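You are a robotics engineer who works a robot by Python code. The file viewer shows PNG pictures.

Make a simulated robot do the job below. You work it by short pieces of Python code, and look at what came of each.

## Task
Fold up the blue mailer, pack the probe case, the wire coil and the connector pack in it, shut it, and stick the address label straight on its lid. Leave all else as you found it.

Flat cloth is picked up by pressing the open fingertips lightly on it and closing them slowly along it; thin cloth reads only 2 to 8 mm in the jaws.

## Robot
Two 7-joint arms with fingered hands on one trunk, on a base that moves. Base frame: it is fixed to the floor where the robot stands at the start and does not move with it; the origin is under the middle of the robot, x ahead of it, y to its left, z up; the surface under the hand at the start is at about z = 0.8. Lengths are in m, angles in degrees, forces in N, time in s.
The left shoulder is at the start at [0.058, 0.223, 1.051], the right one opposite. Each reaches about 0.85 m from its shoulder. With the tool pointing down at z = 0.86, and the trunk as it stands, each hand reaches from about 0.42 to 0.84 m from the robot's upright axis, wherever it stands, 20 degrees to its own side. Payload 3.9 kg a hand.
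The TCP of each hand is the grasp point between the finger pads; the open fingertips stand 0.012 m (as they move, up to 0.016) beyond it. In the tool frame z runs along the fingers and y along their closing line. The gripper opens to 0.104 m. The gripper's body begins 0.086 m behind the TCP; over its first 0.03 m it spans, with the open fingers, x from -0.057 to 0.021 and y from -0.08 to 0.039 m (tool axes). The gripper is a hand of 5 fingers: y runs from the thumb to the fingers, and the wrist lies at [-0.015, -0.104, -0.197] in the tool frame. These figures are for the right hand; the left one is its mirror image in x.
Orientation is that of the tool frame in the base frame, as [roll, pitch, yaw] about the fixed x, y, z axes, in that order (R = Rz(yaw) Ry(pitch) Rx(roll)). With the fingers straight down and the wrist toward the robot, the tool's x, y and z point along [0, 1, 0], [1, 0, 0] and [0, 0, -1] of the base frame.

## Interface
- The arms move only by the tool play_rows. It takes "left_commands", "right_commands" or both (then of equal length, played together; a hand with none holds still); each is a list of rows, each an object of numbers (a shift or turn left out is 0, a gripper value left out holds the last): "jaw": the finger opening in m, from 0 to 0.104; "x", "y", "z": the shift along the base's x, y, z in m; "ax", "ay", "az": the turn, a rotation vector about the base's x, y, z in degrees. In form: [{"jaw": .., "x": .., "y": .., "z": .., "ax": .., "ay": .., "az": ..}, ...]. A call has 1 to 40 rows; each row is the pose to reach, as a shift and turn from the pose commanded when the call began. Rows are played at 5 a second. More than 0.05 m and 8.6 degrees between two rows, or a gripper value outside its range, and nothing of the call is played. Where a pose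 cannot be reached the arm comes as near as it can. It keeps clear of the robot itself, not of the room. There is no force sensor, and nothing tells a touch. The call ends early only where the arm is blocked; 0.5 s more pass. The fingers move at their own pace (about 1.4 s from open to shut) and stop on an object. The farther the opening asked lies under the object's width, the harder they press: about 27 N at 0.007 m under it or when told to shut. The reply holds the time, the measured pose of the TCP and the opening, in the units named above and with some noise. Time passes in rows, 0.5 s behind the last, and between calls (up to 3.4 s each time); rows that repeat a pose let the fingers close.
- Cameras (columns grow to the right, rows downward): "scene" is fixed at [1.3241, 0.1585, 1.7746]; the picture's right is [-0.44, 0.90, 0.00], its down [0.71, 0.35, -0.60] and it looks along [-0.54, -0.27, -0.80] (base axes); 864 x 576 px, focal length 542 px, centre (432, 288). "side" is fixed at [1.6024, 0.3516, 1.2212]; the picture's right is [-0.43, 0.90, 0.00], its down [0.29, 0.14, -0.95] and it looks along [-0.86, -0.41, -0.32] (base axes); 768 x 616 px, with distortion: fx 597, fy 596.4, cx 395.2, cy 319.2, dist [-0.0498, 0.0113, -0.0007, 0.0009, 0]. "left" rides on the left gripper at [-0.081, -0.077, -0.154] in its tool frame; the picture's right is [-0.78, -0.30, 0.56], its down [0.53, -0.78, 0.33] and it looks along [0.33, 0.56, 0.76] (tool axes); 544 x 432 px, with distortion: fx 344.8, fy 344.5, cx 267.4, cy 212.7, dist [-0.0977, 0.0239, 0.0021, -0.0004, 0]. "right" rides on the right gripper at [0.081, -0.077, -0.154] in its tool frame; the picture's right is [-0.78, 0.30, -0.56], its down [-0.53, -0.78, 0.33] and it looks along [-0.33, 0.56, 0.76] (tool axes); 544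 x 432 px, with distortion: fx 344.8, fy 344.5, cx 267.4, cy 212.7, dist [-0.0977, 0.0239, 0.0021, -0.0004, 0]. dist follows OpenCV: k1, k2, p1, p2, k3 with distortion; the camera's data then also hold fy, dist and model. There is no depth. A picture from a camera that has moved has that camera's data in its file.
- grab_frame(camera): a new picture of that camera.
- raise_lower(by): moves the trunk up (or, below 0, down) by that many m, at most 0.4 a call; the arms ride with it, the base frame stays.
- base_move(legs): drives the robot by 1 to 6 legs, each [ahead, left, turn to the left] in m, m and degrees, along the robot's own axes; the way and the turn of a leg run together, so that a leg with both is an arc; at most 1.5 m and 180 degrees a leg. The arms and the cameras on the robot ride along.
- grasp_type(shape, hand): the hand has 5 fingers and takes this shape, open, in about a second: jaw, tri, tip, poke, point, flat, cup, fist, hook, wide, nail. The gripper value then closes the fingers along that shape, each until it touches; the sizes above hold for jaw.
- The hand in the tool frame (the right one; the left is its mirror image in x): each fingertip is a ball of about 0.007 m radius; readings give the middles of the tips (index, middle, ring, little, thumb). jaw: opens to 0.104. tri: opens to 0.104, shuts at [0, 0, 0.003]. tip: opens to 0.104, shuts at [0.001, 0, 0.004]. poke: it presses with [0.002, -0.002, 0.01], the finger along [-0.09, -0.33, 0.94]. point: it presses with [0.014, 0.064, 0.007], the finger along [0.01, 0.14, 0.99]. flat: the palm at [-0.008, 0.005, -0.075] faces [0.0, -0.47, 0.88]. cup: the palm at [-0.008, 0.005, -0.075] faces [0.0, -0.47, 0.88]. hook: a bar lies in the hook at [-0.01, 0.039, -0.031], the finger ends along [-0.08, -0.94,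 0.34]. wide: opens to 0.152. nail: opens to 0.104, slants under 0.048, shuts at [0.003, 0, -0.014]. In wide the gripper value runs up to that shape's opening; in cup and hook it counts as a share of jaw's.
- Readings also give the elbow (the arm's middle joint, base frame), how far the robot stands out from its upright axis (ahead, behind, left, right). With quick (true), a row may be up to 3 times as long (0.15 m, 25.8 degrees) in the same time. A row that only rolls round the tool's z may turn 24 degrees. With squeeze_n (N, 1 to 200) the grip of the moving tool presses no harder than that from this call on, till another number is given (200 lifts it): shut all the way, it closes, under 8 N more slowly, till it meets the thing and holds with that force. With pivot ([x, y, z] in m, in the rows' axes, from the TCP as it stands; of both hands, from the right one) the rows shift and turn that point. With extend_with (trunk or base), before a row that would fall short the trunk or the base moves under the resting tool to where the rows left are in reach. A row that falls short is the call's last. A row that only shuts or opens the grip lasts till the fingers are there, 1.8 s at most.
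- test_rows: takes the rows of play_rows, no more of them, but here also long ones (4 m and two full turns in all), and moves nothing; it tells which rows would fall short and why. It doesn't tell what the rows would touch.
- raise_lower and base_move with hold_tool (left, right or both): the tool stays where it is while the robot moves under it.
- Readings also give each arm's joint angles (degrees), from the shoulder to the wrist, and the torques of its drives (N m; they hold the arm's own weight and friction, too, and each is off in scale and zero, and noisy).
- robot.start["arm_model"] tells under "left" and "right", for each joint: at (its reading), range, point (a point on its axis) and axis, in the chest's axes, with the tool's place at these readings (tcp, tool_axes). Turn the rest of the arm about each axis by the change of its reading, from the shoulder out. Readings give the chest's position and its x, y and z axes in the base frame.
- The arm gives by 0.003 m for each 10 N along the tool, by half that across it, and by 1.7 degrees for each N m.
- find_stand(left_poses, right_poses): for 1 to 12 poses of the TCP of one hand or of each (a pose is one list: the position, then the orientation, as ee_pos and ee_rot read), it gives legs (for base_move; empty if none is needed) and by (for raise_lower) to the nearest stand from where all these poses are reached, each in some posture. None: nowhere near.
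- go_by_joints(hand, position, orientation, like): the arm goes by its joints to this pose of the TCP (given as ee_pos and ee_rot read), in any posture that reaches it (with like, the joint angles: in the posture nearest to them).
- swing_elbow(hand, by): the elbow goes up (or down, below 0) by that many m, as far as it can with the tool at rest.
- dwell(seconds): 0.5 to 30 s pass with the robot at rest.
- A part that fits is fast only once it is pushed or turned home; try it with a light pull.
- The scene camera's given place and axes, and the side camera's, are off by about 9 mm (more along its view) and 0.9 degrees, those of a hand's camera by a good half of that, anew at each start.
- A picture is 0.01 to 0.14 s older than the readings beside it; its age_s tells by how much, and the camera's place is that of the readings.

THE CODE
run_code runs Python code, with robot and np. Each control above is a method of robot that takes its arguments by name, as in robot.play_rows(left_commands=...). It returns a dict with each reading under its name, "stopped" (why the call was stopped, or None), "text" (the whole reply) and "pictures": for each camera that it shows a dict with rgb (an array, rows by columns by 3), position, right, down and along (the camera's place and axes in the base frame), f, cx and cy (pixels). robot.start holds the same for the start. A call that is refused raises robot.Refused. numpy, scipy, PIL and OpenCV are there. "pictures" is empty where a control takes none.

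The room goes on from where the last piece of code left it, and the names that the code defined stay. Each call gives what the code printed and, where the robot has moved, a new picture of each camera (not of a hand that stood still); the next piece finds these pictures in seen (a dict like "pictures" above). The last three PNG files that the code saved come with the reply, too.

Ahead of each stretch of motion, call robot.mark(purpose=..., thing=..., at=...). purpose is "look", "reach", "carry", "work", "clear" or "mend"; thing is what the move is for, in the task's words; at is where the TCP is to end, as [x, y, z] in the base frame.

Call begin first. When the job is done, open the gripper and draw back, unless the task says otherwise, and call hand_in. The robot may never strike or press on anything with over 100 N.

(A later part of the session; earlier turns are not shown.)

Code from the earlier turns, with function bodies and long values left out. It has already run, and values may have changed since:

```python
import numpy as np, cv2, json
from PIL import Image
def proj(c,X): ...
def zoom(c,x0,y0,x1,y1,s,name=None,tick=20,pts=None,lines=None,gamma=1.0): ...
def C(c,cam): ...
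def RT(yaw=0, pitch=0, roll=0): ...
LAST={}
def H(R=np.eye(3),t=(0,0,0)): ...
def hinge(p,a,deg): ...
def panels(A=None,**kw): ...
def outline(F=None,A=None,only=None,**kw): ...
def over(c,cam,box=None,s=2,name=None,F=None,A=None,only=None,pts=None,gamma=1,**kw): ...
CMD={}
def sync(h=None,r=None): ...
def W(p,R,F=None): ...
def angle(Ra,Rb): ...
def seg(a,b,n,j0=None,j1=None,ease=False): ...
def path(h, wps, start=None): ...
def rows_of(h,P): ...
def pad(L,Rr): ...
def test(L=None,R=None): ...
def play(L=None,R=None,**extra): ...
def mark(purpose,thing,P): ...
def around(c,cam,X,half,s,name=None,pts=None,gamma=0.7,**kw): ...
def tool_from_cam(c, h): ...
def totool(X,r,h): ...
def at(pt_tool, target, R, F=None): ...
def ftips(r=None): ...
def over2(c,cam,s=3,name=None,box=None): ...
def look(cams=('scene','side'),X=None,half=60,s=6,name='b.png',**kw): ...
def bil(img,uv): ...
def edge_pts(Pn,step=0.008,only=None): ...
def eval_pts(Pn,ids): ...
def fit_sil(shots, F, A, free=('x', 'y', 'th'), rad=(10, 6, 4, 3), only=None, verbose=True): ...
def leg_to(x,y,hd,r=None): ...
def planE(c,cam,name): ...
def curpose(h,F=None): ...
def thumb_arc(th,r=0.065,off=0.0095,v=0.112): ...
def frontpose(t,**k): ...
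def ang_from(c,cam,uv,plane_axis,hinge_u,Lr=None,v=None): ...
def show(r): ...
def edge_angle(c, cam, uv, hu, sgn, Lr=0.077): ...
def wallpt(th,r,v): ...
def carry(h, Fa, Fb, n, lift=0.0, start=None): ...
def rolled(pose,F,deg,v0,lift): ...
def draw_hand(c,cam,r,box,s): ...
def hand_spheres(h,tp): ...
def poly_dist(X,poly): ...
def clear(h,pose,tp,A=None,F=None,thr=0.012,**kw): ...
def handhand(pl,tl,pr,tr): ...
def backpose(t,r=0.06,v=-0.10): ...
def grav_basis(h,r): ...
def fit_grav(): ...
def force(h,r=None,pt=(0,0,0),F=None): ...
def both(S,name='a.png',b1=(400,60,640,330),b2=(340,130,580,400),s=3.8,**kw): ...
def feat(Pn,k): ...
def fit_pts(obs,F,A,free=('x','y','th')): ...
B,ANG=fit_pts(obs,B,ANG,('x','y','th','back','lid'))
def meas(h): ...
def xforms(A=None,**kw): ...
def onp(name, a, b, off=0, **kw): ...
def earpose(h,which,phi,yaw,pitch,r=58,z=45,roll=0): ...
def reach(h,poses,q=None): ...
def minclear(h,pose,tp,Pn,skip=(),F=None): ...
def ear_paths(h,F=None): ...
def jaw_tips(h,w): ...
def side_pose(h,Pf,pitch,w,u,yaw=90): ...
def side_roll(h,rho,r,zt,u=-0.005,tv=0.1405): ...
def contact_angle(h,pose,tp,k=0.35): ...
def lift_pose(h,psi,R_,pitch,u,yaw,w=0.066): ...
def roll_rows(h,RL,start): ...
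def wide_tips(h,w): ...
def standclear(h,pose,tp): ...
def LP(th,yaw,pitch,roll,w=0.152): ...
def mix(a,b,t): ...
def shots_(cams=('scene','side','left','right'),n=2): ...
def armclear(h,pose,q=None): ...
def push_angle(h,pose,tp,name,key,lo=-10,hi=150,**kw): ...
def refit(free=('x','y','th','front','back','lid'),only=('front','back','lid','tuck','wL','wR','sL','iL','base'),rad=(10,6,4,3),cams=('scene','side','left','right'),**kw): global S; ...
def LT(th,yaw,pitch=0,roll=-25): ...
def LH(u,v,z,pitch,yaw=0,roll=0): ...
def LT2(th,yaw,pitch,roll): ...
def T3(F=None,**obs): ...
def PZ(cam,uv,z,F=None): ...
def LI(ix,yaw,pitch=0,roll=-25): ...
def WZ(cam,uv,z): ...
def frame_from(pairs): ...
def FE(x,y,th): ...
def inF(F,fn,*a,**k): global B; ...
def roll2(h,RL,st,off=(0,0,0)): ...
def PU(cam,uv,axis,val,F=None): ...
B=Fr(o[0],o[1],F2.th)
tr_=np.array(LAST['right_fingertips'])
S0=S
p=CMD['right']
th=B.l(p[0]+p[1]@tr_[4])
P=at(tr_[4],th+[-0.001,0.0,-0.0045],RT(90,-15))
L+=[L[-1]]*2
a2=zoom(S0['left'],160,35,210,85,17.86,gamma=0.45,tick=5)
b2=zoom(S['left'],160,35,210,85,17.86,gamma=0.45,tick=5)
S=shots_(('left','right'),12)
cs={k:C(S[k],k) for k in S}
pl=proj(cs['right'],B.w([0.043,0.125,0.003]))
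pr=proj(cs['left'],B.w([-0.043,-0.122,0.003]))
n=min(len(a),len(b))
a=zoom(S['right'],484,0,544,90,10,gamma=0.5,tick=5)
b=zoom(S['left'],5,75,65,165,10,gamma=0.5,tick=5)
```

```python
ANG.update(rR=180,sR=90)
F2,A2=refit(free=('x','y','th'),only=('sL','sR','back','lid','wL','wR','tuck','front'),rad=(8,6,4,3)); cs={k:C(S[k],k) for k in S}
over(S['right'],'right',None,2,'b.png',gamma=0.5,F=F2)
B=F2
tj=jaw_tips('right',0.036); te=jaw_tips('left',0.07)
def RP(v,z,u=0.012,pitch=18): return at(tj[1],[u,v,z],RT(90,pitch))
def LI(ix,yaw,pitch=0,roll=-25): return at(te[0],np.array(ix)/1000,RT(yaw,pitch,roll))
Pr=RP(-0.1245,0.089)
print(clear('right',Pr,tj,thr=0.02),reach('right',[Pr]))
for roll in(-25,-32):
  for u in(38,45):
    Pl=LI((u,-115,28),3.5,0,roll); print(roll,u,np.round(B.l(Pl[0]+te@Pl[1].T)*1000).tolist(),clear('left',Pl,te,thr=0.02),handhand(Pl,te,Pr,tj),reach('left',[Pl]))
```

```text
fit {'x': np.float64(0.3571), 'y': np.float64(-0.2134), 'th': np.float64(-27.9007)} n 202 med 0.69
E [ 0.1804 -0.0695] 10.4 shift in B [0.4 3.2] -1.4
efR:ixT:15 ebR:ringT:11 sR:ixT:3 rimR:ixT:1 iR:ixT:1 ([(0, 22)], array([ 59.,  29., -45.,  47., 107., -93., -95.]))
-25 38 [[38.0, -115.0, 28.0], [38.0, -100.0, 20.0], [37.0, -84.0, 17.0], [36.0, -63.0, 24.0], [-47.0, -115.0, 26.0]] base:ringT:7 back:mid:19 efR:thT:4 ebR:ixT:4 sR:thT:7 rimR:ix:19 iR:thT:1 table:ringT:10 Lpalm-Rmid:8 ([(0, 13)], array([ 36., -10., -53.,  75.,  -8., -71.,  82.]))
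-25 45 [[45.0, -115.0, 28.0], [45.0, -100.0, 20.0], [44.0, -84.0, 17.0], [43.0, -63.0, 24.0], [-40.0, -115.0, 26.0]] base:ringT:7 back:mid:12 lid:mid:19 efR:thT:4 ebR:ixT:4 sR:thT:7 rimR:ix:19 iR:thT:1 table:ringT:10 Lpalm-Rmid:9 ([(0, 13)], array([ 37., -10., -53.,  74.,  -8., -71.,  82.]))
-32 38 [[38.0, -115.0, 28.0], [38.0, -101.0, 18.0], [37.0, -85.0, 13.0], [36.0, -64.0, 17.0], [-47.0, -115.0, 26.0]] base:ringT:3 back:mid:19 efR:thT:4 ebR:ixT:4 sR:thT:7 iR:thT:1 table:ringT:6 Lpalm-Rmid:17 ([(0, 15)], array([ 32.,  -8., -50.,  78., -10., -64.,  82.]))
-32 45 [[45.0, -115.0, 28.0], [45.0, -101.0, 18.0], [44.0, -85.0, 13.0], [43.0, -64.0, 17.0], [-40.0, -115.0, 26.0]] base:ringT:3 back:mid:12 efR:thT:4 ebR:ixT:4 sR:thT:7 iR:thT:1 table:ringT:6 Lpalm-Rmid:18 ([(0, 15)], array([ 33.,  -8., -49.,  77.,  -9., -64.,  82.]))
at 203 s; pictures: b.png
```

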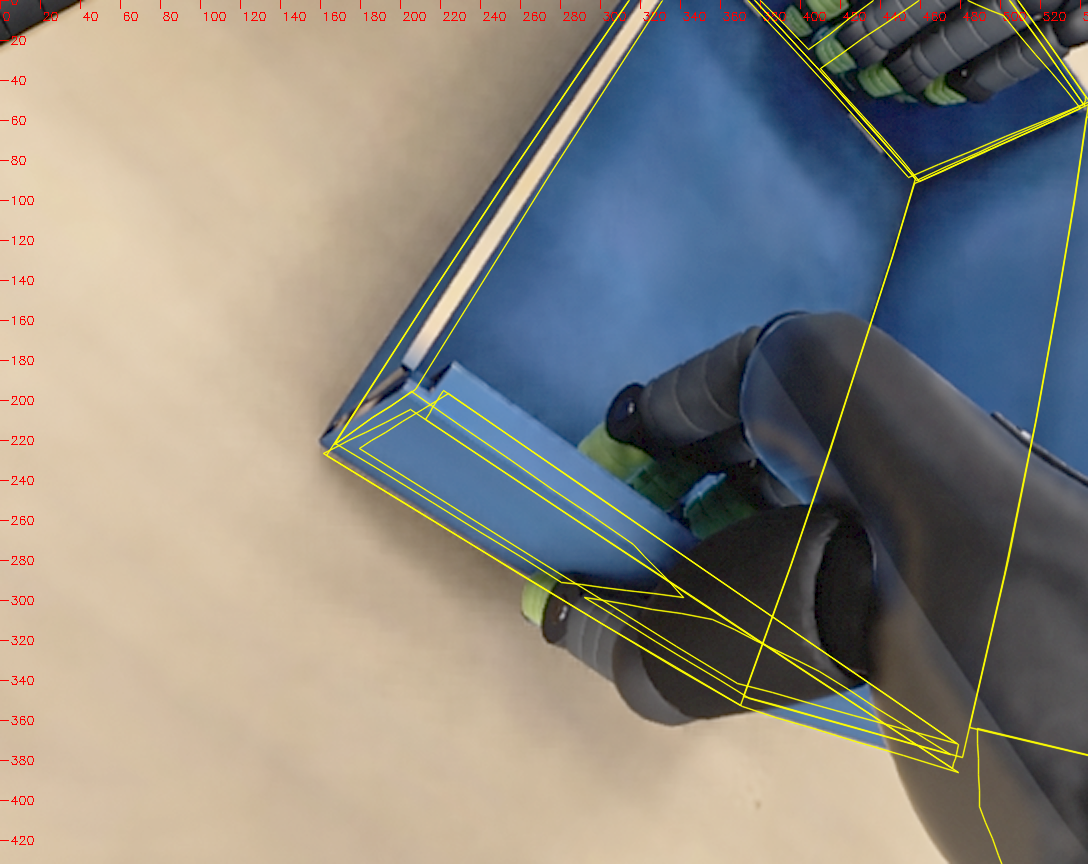

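```python
for k,v in LAST.items(): print(k,v)
print(ANG)
S=shots_(); cs={k:C(S[k],k) for k in S}
from PIL import Image
Image.fromarray(S['scene']['rgb']).resize((1728,1152),Image.LANCZOS).save('a.png')
Image.fromarray(S['side']['rgb']).resize((1536,1232),Image.LANCZOS).save('b.png')
im=np.concatenate([S['left']['rgb'],S['right']['rgb']],1)
Image.fromarray(im).resize((2176,864),Image.LANCZOS).save('c.png')
```

```text
stopped None
time 202.9
left_ee_pos [0.4005, -0.0956, 0.8245]
left_ee_rot [-176.0, 0.3, -39.2]
left_grip_width 0.0015
left_shape wide
left_fingertips [[-0.0065, 0.0081, 0.0035], [0.0109, 0.0057, 0.0023], [0.028, 0.0033, -0.0004], [0.0421, 0.0019, -0.0125], [0.0016, -0.012, 0.0034]]
left_joint angles [42.2, 26.2, -46.6, 89.9, 69.1, -77.8, -47.2]
left_joint torques [14.53, -0.43, 6.73, 4.7, 0.93, 0.48, -0.26]
left_elbow [0.3892, 0.2842, 0.9926]
right_ee_pos [0.2872, -0.3192, 0.8196]
right_ee_rot [-165.6, 0.1, 153.1]
right_grip_width 0.0092
right_shape jaw
right_fingertips [[0.0075, 0.0085, 0.0029], [-0.0102, 0.0086, 0.0013], [-0.0274, 0.009, -0.0005], [-0.0426, 0.0108, -0.0118], [0.0023, -0.0109, 0.0021]]
right_joint angles [53.1, 26.2, -49.7, 70.6, 72.0, -87.7, -73.6]
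right_joint torques [5.62, 4.27, 0.55, -0.88, -1.39, 0.71, -0.08]
right_elbow [-0.0447, -0.2741, 1.0336]
trunk travel left (down, up) [-0.323, 0.068]
robot x, y, heading [-0.0116, 0.1605, -40.8]
stands out [0.621, 0.331, 0.434, 0.435]
chest position [0.0025, 0.1487, 1.2144]
chest axes [[0.755, -0.6534, -0.0547], [0.6544, 0.7561, 0.0009], [0.0407, -0.0365, 0.9985]]
left joints allow a turn about the tool's z of [120.0, -140.0]
right joints allow a turn about the tool's z of [200.0, -30.0]
{'front': 88.5, 'back': 90, 'lid': 0, 'tuck': 0, 'efL': 90, 'efR': 90, 'ebL': 90, 'ebR': 90, 'sL': 90, 'sR': 90, 'rL': 180, 'rR': 180, 'wL': 0, 'wR': 0}
at 203 s; pictures: a.png, b.png
```

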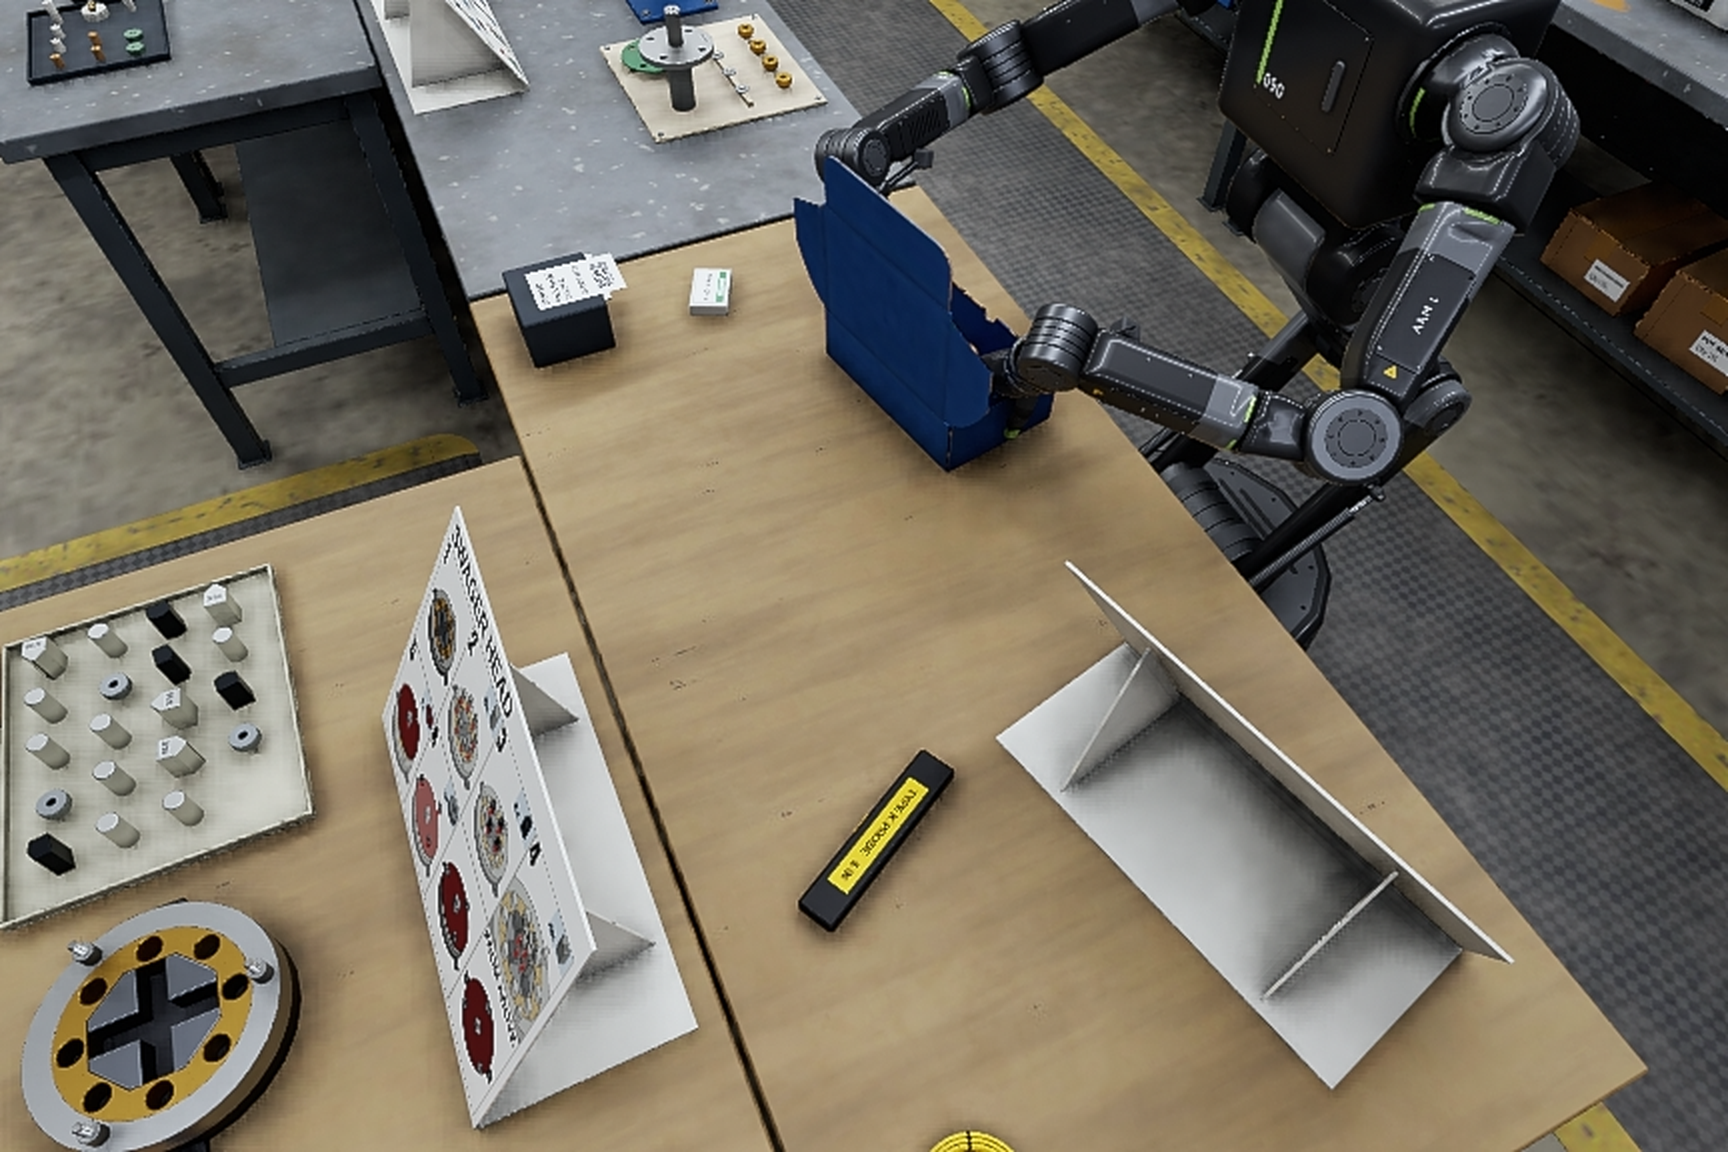

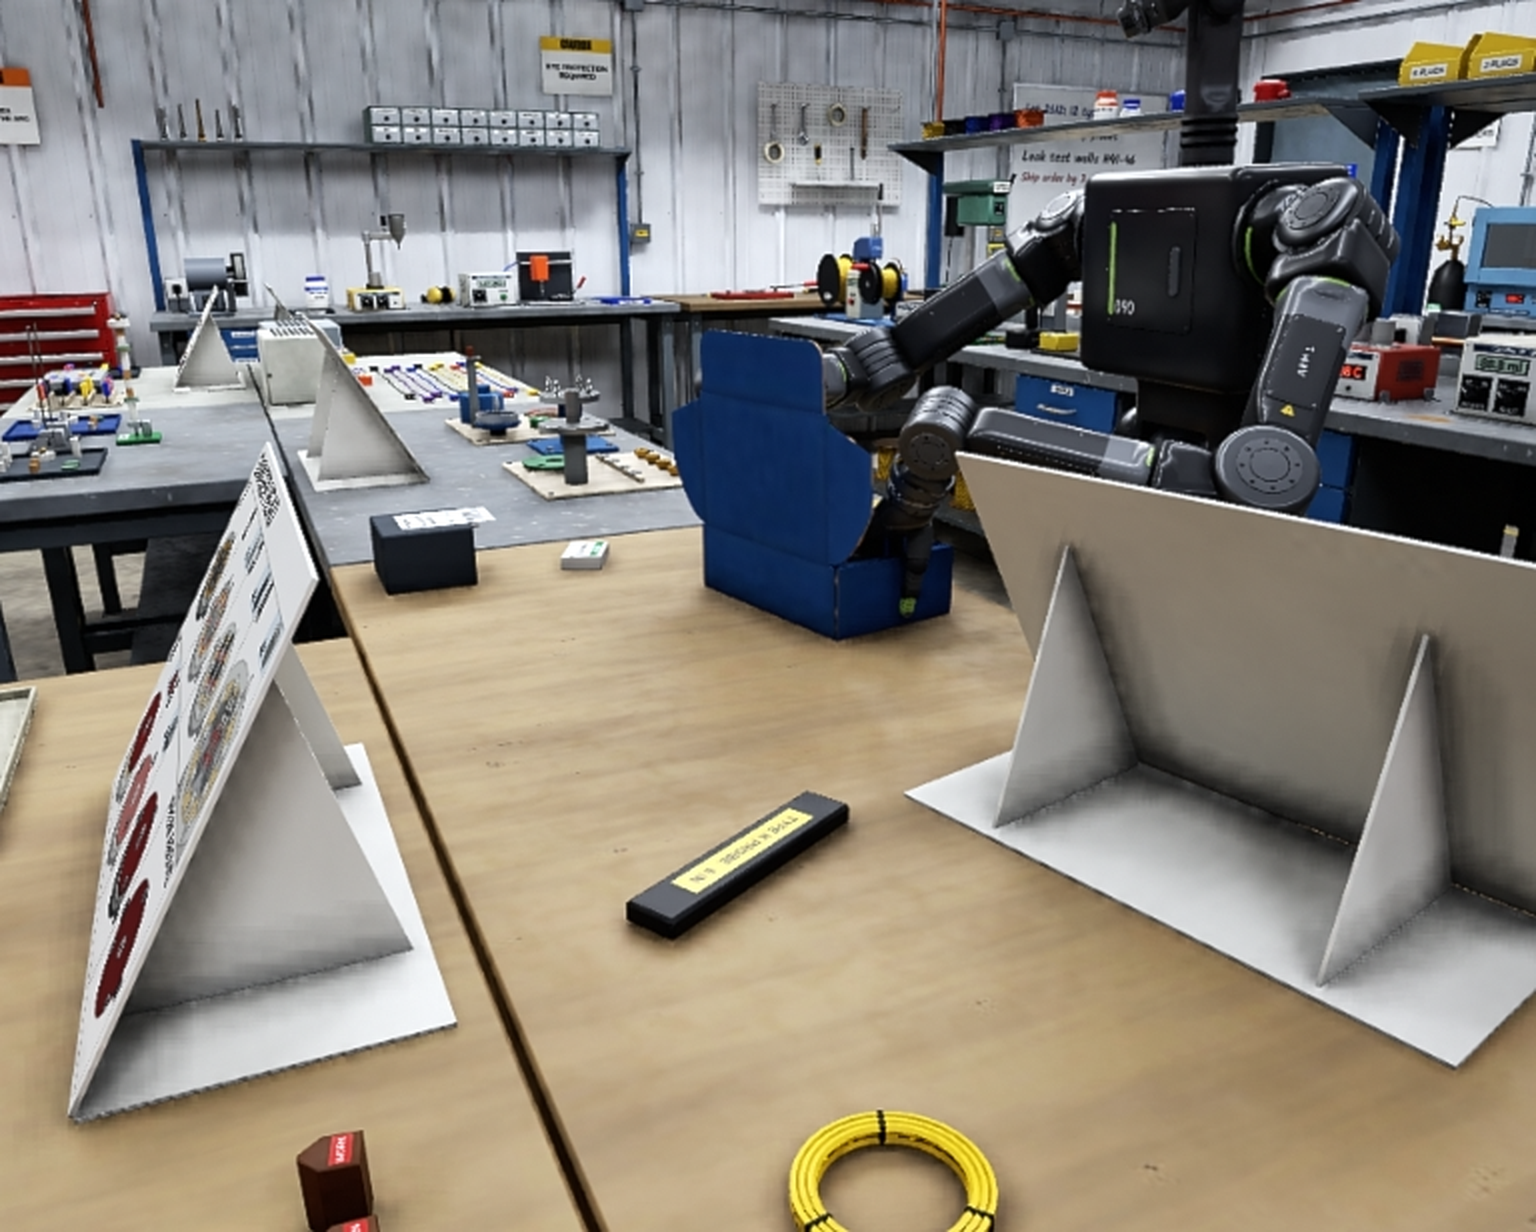

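View /tmp/c.png

```text
The path /tmp/c.png does not exist. Please provide a valid path.
```

```python
over(S['right'],'right',(0,0,544,432),2.6,'a.png',gamma=0.7)
over(S['left'],'left',(0,0,544,432),2.6,'b.png',gamma=0.7)
print(force('right'),force('left')); ftips()
```

```text
(array([  3. ,  -2.3, -25.8]), 2.0) (array([-0.6, -1.4,  0.4]), 1.6)
  left tips B: ix [-24.7 118.   20.5] mid [ -7.1 116.9  21.8] th [-12.8 136.1  21.9] tool ix/th [-0.0065, 0.0081, 0.0035] [0.0016, -0.012, 0.0034]
  right tips B: ix [ -19.9 -118.8   14.7] mid [  -2.2 -118.    16.2] th [ -14.3 -137.3   20.3] tool ix/th [0.0075, 0.0085, 0.0029] [0.0023, -0.0109, 0.0021]
at 203 s; pictures: a.png, b.png
```

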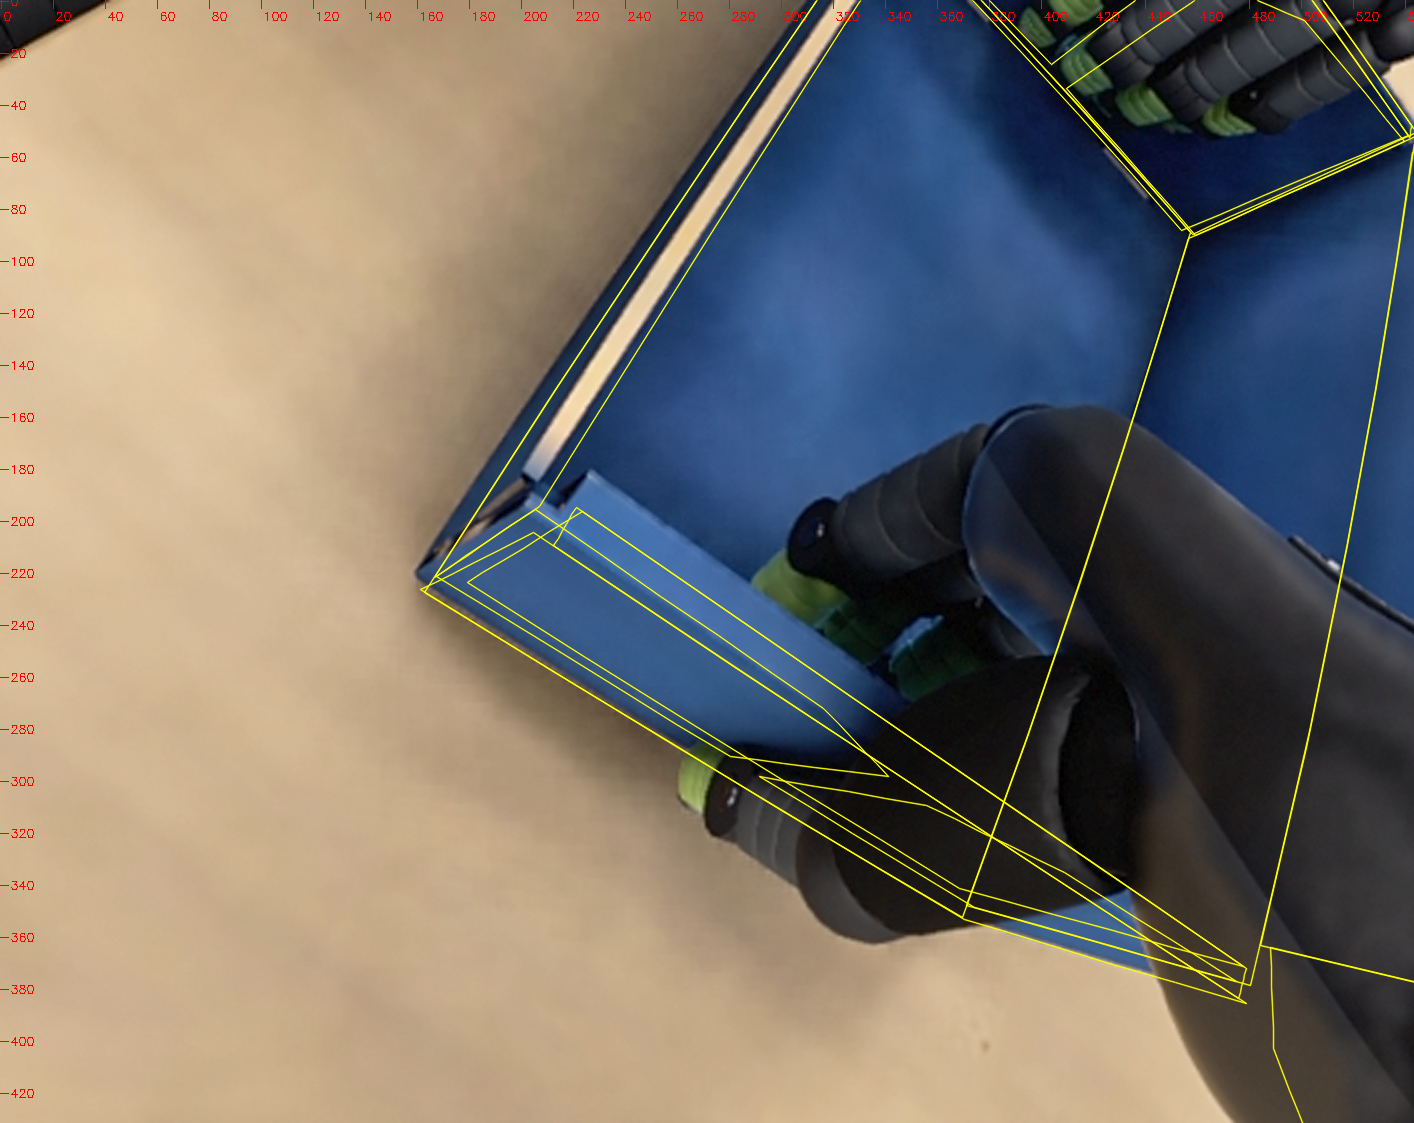

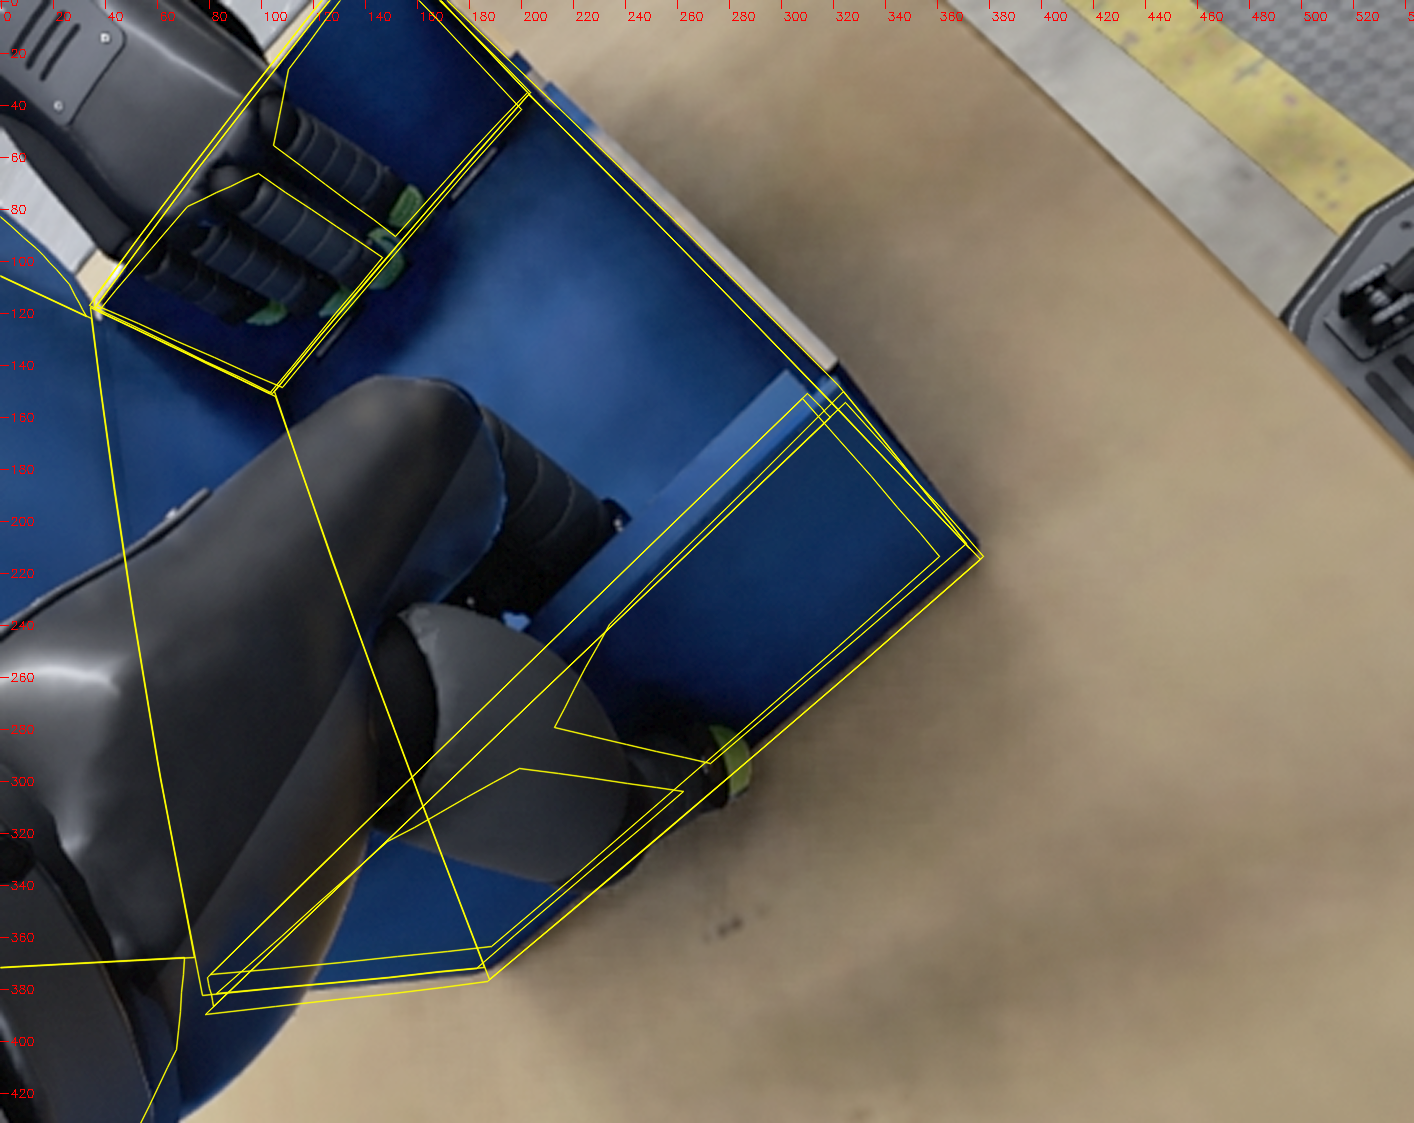

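```python
tj=jaw_tips('right',0.036); te=jaw_tips('left',0.07)
print(tj); 
p0,R0=curpose('right'); print(p0, B.l(meas('right')[0]))
a1=W([p0[0],p0[1]-0.001,0.024],RT(90,-14))
a2=W([-0.012,-0.128,0.040],RT(90,-6))
a3=W([-0.006,-0.138,0.085],RT(90,10))
a4=RP(-0.119,0.104)
Rr=path('right',[(a1,0.085,0.004),(a1,0.085,0.01),(a2,0.085,0.008),(a3,0.085,0.015),(a4,0.036,0.008),(a4,0.036,0.01),(a4,0.036,0.01)])
for q in Rr:
    t=jaw_tips('right',q[2]); X=B.l(q[0]+t@q[1].T)*1000
    print(np.round(X[1]),np.round(X[4]),clear('right',q,t,rR=135,thr=0.008))
print(reach('right',Rr))
test(R=Rr);
```

```text
[[ 6.0720e-03  2.4784e-02  3.9280e-03]
 [-1.1144e-02  2.5072e-02  3.6400e-03]
 [-2.6784e-02  2.6000e-02 -7.2000e-05]
 [-4.2864e-02  2.7856e-02 -1.2144e-02]
 [-1.4400e-04 -2.6288e-02  2.9280e-03]]
[-0.01426958 -0.1276014   0.01166849] [-0.0122289  -0.12618318  0.0196    ]
[ -4. -81.  -2.] [ -14. -177.   25.] base:ringT:-8 sR:th:3 rimR:th:3 iR:ix:-9 table:midT:-9
[ -4. -81.   1.] [ -14. -177.   28.] base:midT:-8 sR:th:6 rimR:th:6 iR:lit:-9 table:midT:-6
[ -3. -81.   4.] [ -15. -177.   31.] base:midT:-6 iR:ring:-9 table:midT:-3
[ -3. -81.   8.] [ -15. -178.   34.] base:midT:-3 iR:ix:-9 table:midT:0
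[ -3. -81.   8.] [ -15. -178.   34.] base:midT:-3 iR:ix:-9 table:midT:0
[ -2. -81.  15.] [ -14. -178.   37.] base:midT:5 iR:ix:-9
[ -1. -80.  23.] [ -13. -178.   40.] iR:mid:-8
[ -1. -79.  30.] [ -13. -178.   43.] iR:ringT:-8
[  1. -81.  45.] [ -11. -181.   51.] iR:midT:-2
[  2. -83.  60.] [ -10. -183.   59.] iR:midT:6
[  4. -86.  75.] [  -8. -185.   66.] 
[  5. -88.  89.] [  -7. -187.   74.] 
[   7. -115.   92.] [  -4. -165.   81.] rimR:ixT:6 iR:ixT:6
[  10. -117.   98.] [  -1. -167.   85.] 
[  12. -119.  104.] [   1. -168.   89.] 
[  12. -119.  104.] [   1. -168.   89.] 
[  12. -119.  104.] [   1. -168.   89.] 
([(0, 32), (0, 35), (0, 37), (0, 39), (0, 40), (0, 40), (0, 40), (0, 39), (0, 38), (0, 36), (0, 33), (0, 31), (0, 29), (0, 27), (0, 25), (0, 25), (0, 25)], array([ 62.,  32., -54.,  51., 114., -90., -93.]))
test 17 rows: every row is in reach
right fingertips at the last pose, as now bent (base frame): [[0.289, -0.329, 0.9], [0.304, -0.338, 0.901], [0.319, -0.347, 0.904], [0.331, -0.356, 0.915], [0.285, -0.348, 0.896]]
at 203 s; pictures: scene, side
```

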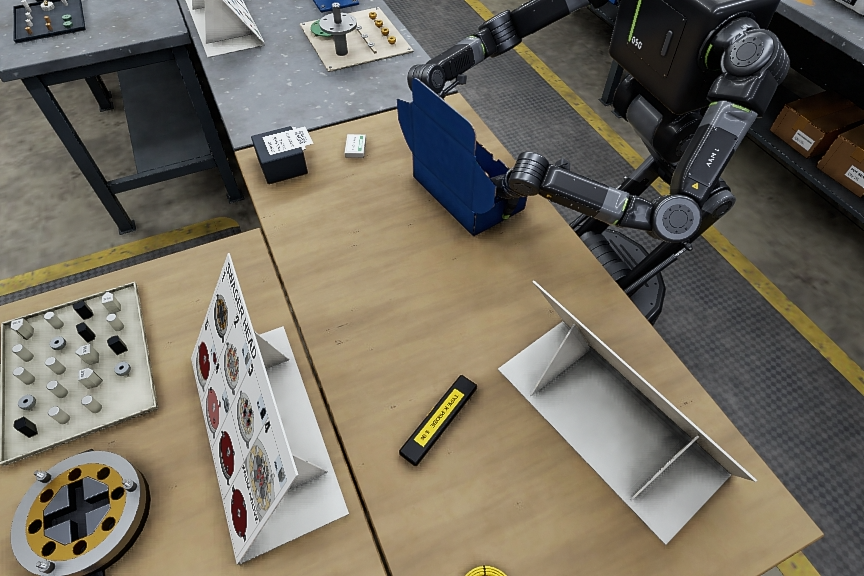

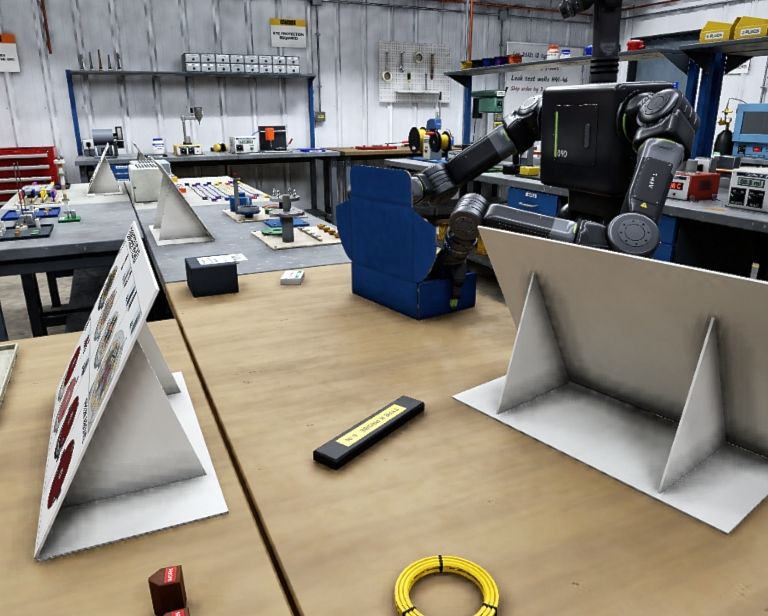

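```python
def rw(u,v,z,pitch,j): 
    p=W([u,v,z],RT(90,pitch)); return (p[0],p[1],j)
Rr=[rw(-0.0135,-0.127,0.017,-15,None),rw(-0.013,-0.1265,0.021,-15,None),
    rw(-0.013,-0.1265,0.023,-13,0.024),rw(-0.013,-0.127,0.027,-10,0.04),rw(-0.012,-0.127,0.032,-7,0.055),rw(-0.011,-0.127,0.037,-4,0.07),
    rw(-0.010,-0.128,0.044,-1,0.08),rw(-0.008,-0.130,0.056,3,0.08),rw(-0.006,-0.133,0.071,7,0.08),rw(-0.003,-0.137,0.086,11,0.07),rw(-0.001,-0.141,0.097,15,0.055)]
a4=RP(-0.120,0.102)
Rr+=[(a4[0],a4[1],0.04),(a4[0],a4[1],0.036),(a4[0],a4[1],0.036)]
for q in Rr:
    t=jaw_tips('right',q[2] or 0.009); X=B.l(q[0]+t@q[1].T)*1000
    print(np.round(X[1]),np.round(X[4]),clear('right',q,t,rR=135,thr=0.008))
mark('work','blue mailer, right side wall rim',Rr)
r=play(R=Rr)
ftips(); print(force('right'),force('left'))
S=shots_(); cs={k:C(S[k],k) for k in S}
over(S['right'],'right',(100,80,460,400),4,'a.png',gamma=0.7,rR=135,only=('sR','rimR','iR','front','base'))
over(S['left'],'left',(0,0,300,220),4.5,'b.png',gamma=0.6,rR=135,only=('sR','rimR','iR','front','base'))
```

```text
[  -2. -117.   10.] [ -13. -140.   17.] base:ixT:-0 efR:th:1 ebR:ringT:4 sR:th:-5 rimR:th:-4 iR:mid:-10 table:ixT:3
[  -2. -116.   14.] [ -13. -139.   21.] base:ixT:4 efR:th:2 ebR:midT:5 sR:th:-5 rimR:th:-5 iR:ix:-9 table:ixT:7
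[  -2. -109.   15.] [ -13. -147.   25.] base:ixT:5 efR:th:7 sR:th:0 rimR:th:0 iR:ix:-10 table:ixT:8
[  -2. -101.   19.] [ -13. -155.   29.] sR:th:8 rimR:th:8 iR:ix:-9
[ -1. -93.  24.] [ -12. -163.   34.] iR:ring:-9
[  0. -85.  30.] [ -11. -170.   37.] iR:mid:-9
[  1. -81.  39.] [ -10. -176.   42.] iR:midT:-7
[  3. -83.  54.] [  -8. -178.   51.] iR:midT:3
[  5. -86.  73.] [  -6. -180.   63.] 
[  8. -95.  90.] [  -3. -179.   75.] 
[  10. -107.  102.] [  -1. -175.   85.] 
[  12. -118.  103.] [   1. -171.   86.] 
[  12. -120.  102.] [   1. -169.   87.] 
[  12. -120.  102.] [   1. -169.   87.] 
t 207.0 stopped None
  left B [-16.5 124.2  24.4] rot [-175.9, 0.4, -39.3] w 0.0013 wide q [42.0, 26.5, -46.6, 90.5, 68.9, -77.9, -47.0] tq [14.02, 1.23, 6.77, 4.2, 0.55, 0.42, -0.21]
  right B [   1.6 -145.5   97.8] rot [162.0, -0.4, 152.4] w 0.0359 jaw q [56.0, 26.8, -34.2, 52.9, 97.7, -97.5, -89.4] tq [15.12, 3.91, 4.77, 4.96, 1.07, 0.06, 0.06]
    right off cmd (B, mm) [ 0.8 -0.6  0.1] deg 0.5
  left tips B: ix [-22.1 118.6  19.9] mid [ -6.9 116.7  21.6] th [-11.7 136.5  21.6] tool ix/th [-0.0043, 0.0069, 0.004] [0.0023, -0.0127, 0.0037]
  right tips B: ix [  -4.3 -120.2  101.5] mid [  12.5 -120.4  102.1] th [   1.8 -169.9   86.2] tool ix/th [0.0058, 0.0253, 0.0044] [-0.0001, -0.0267, 0.0035]
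(array([-0.4,  1.7, -2.4]), 2.0) (array([ 0.3, -0.3, -0.5]), 0.8)
at 207 s; pictures: scene, right, side, a.png, b.png
```

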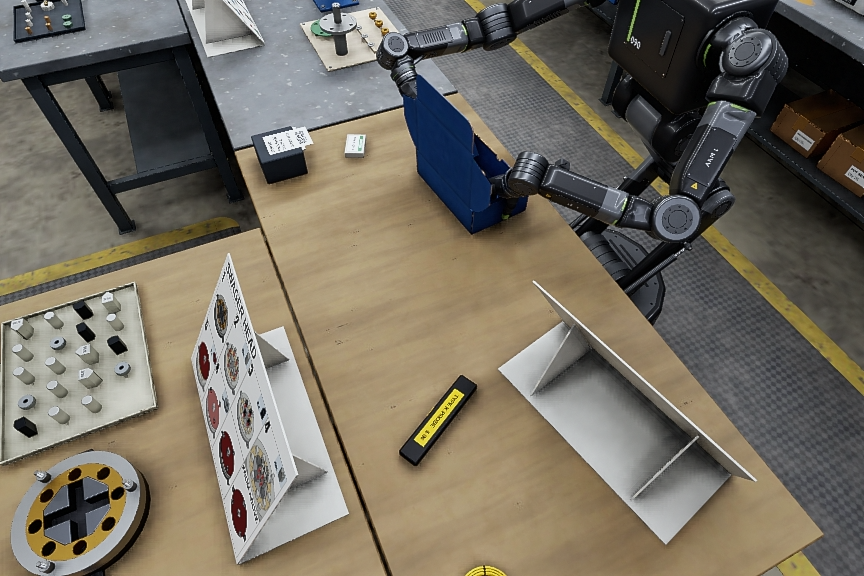

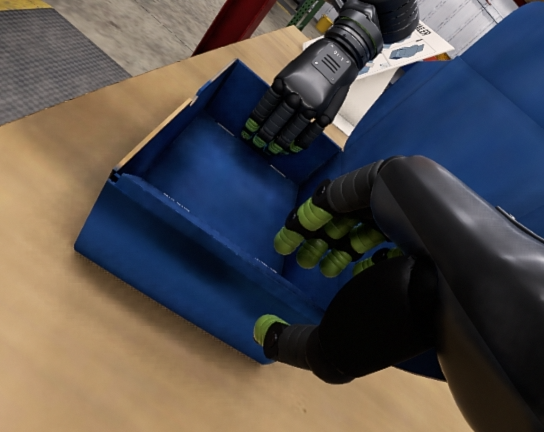

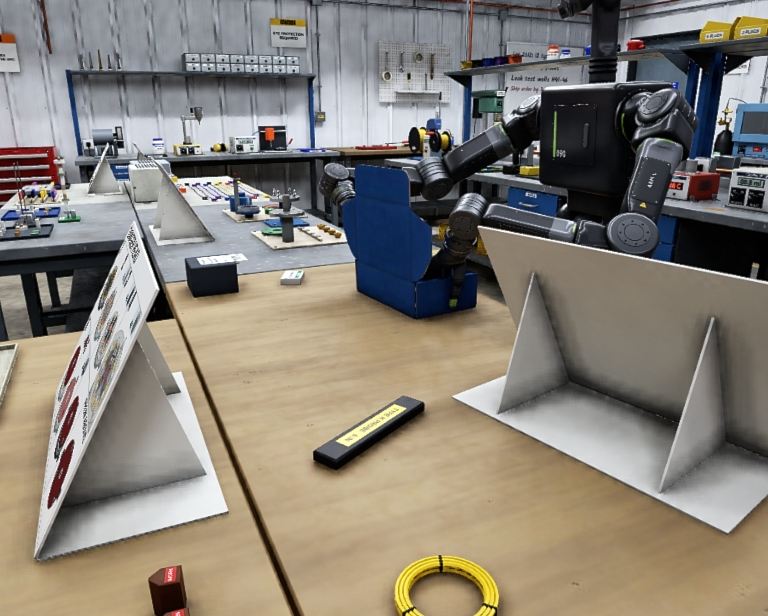

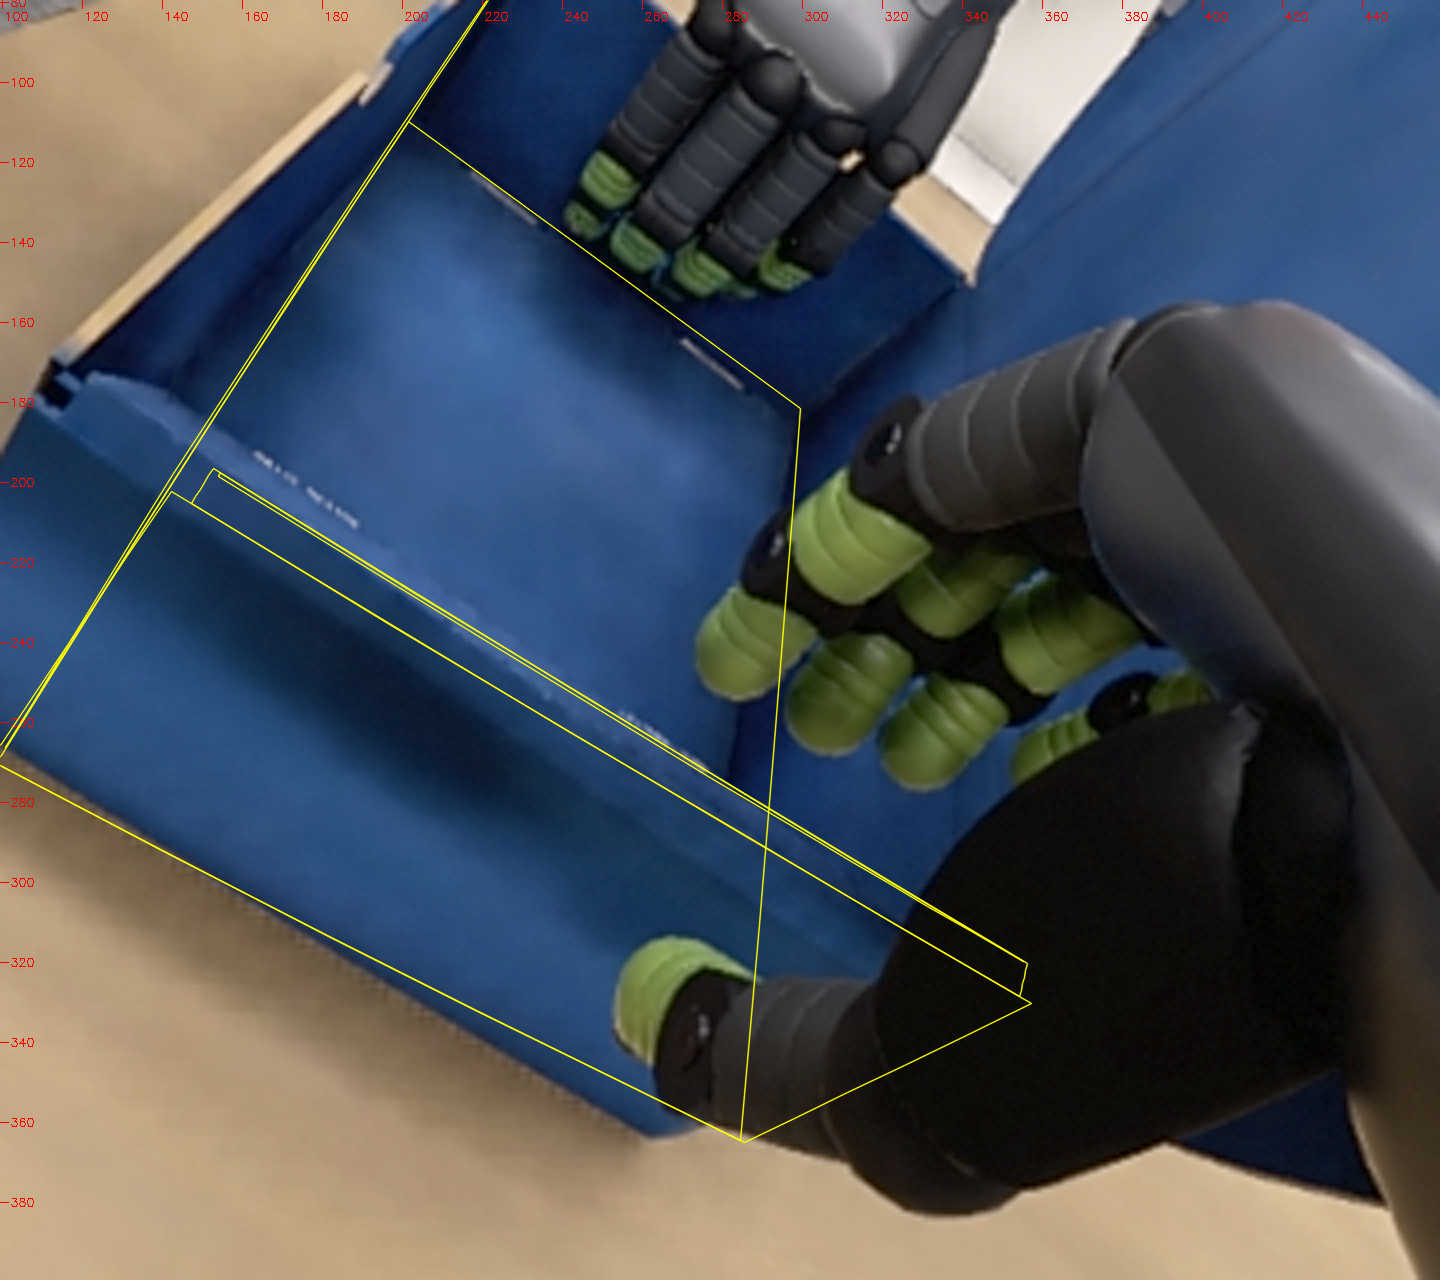

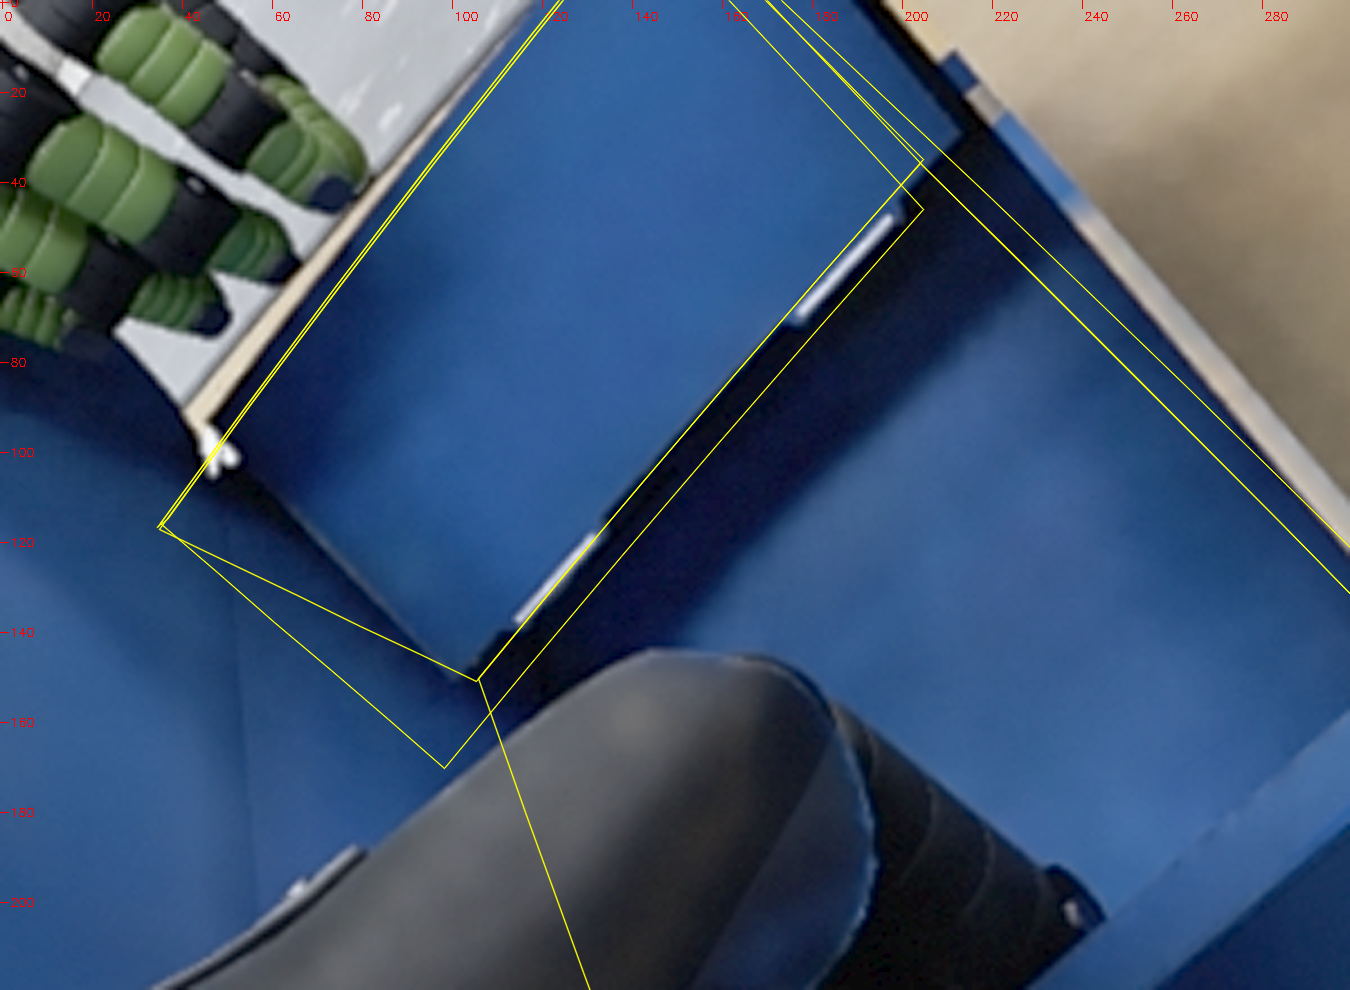

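```python
F2,A2=refit(free=('x','y','th'),only=('sL','sR','back','lid','wL','wR','tuck','front'),rad=(14,10,6,4,3),rR=135)
print(F2.__dict__)
cs={k:C(S[k],k) for k in S}
print(B.l(F2.w([0,-0.1315,0])),B.l(F2.w([0,0.1315,0])))
over(S['right'],'right',(60,40,420,400),3.8,'a.png',F=F2,gamma=0.7,rR=135,only=('sR','rimR','iR','front','base'))
over(S['left'],'left',(0,0,300,220),4.5,'b.png',F=F2,gamma=0.6,rR=135,only=('sR','rimR','iR','front','base'))
```

```text
fit {'x': np.float64(0.3475), 'y': np.float64(-0.2121), 'th': np.float64(-32.3874)} n 259 med 0.58
E [ 0.1721 -0.0745] 6.0 shift in B [-9.1 -3.3] -4.5
{'o': array([ 0.34748547, -0.21212377,  0.8       ]), 'th': np.float64(-32.387396632471855), 'R': array([[ 0.84444577,  0.53564105,  0.        ],
       [-0.53564105,  0.84444577, -0.        ],
       [-0.        ,  0.        ,  1.        ]])}
[-0.01934327 -0.1344405   0.        ] [0.00123061 0.12775354 0.        ]
at 207 s; pictures: a.png, b.png
```

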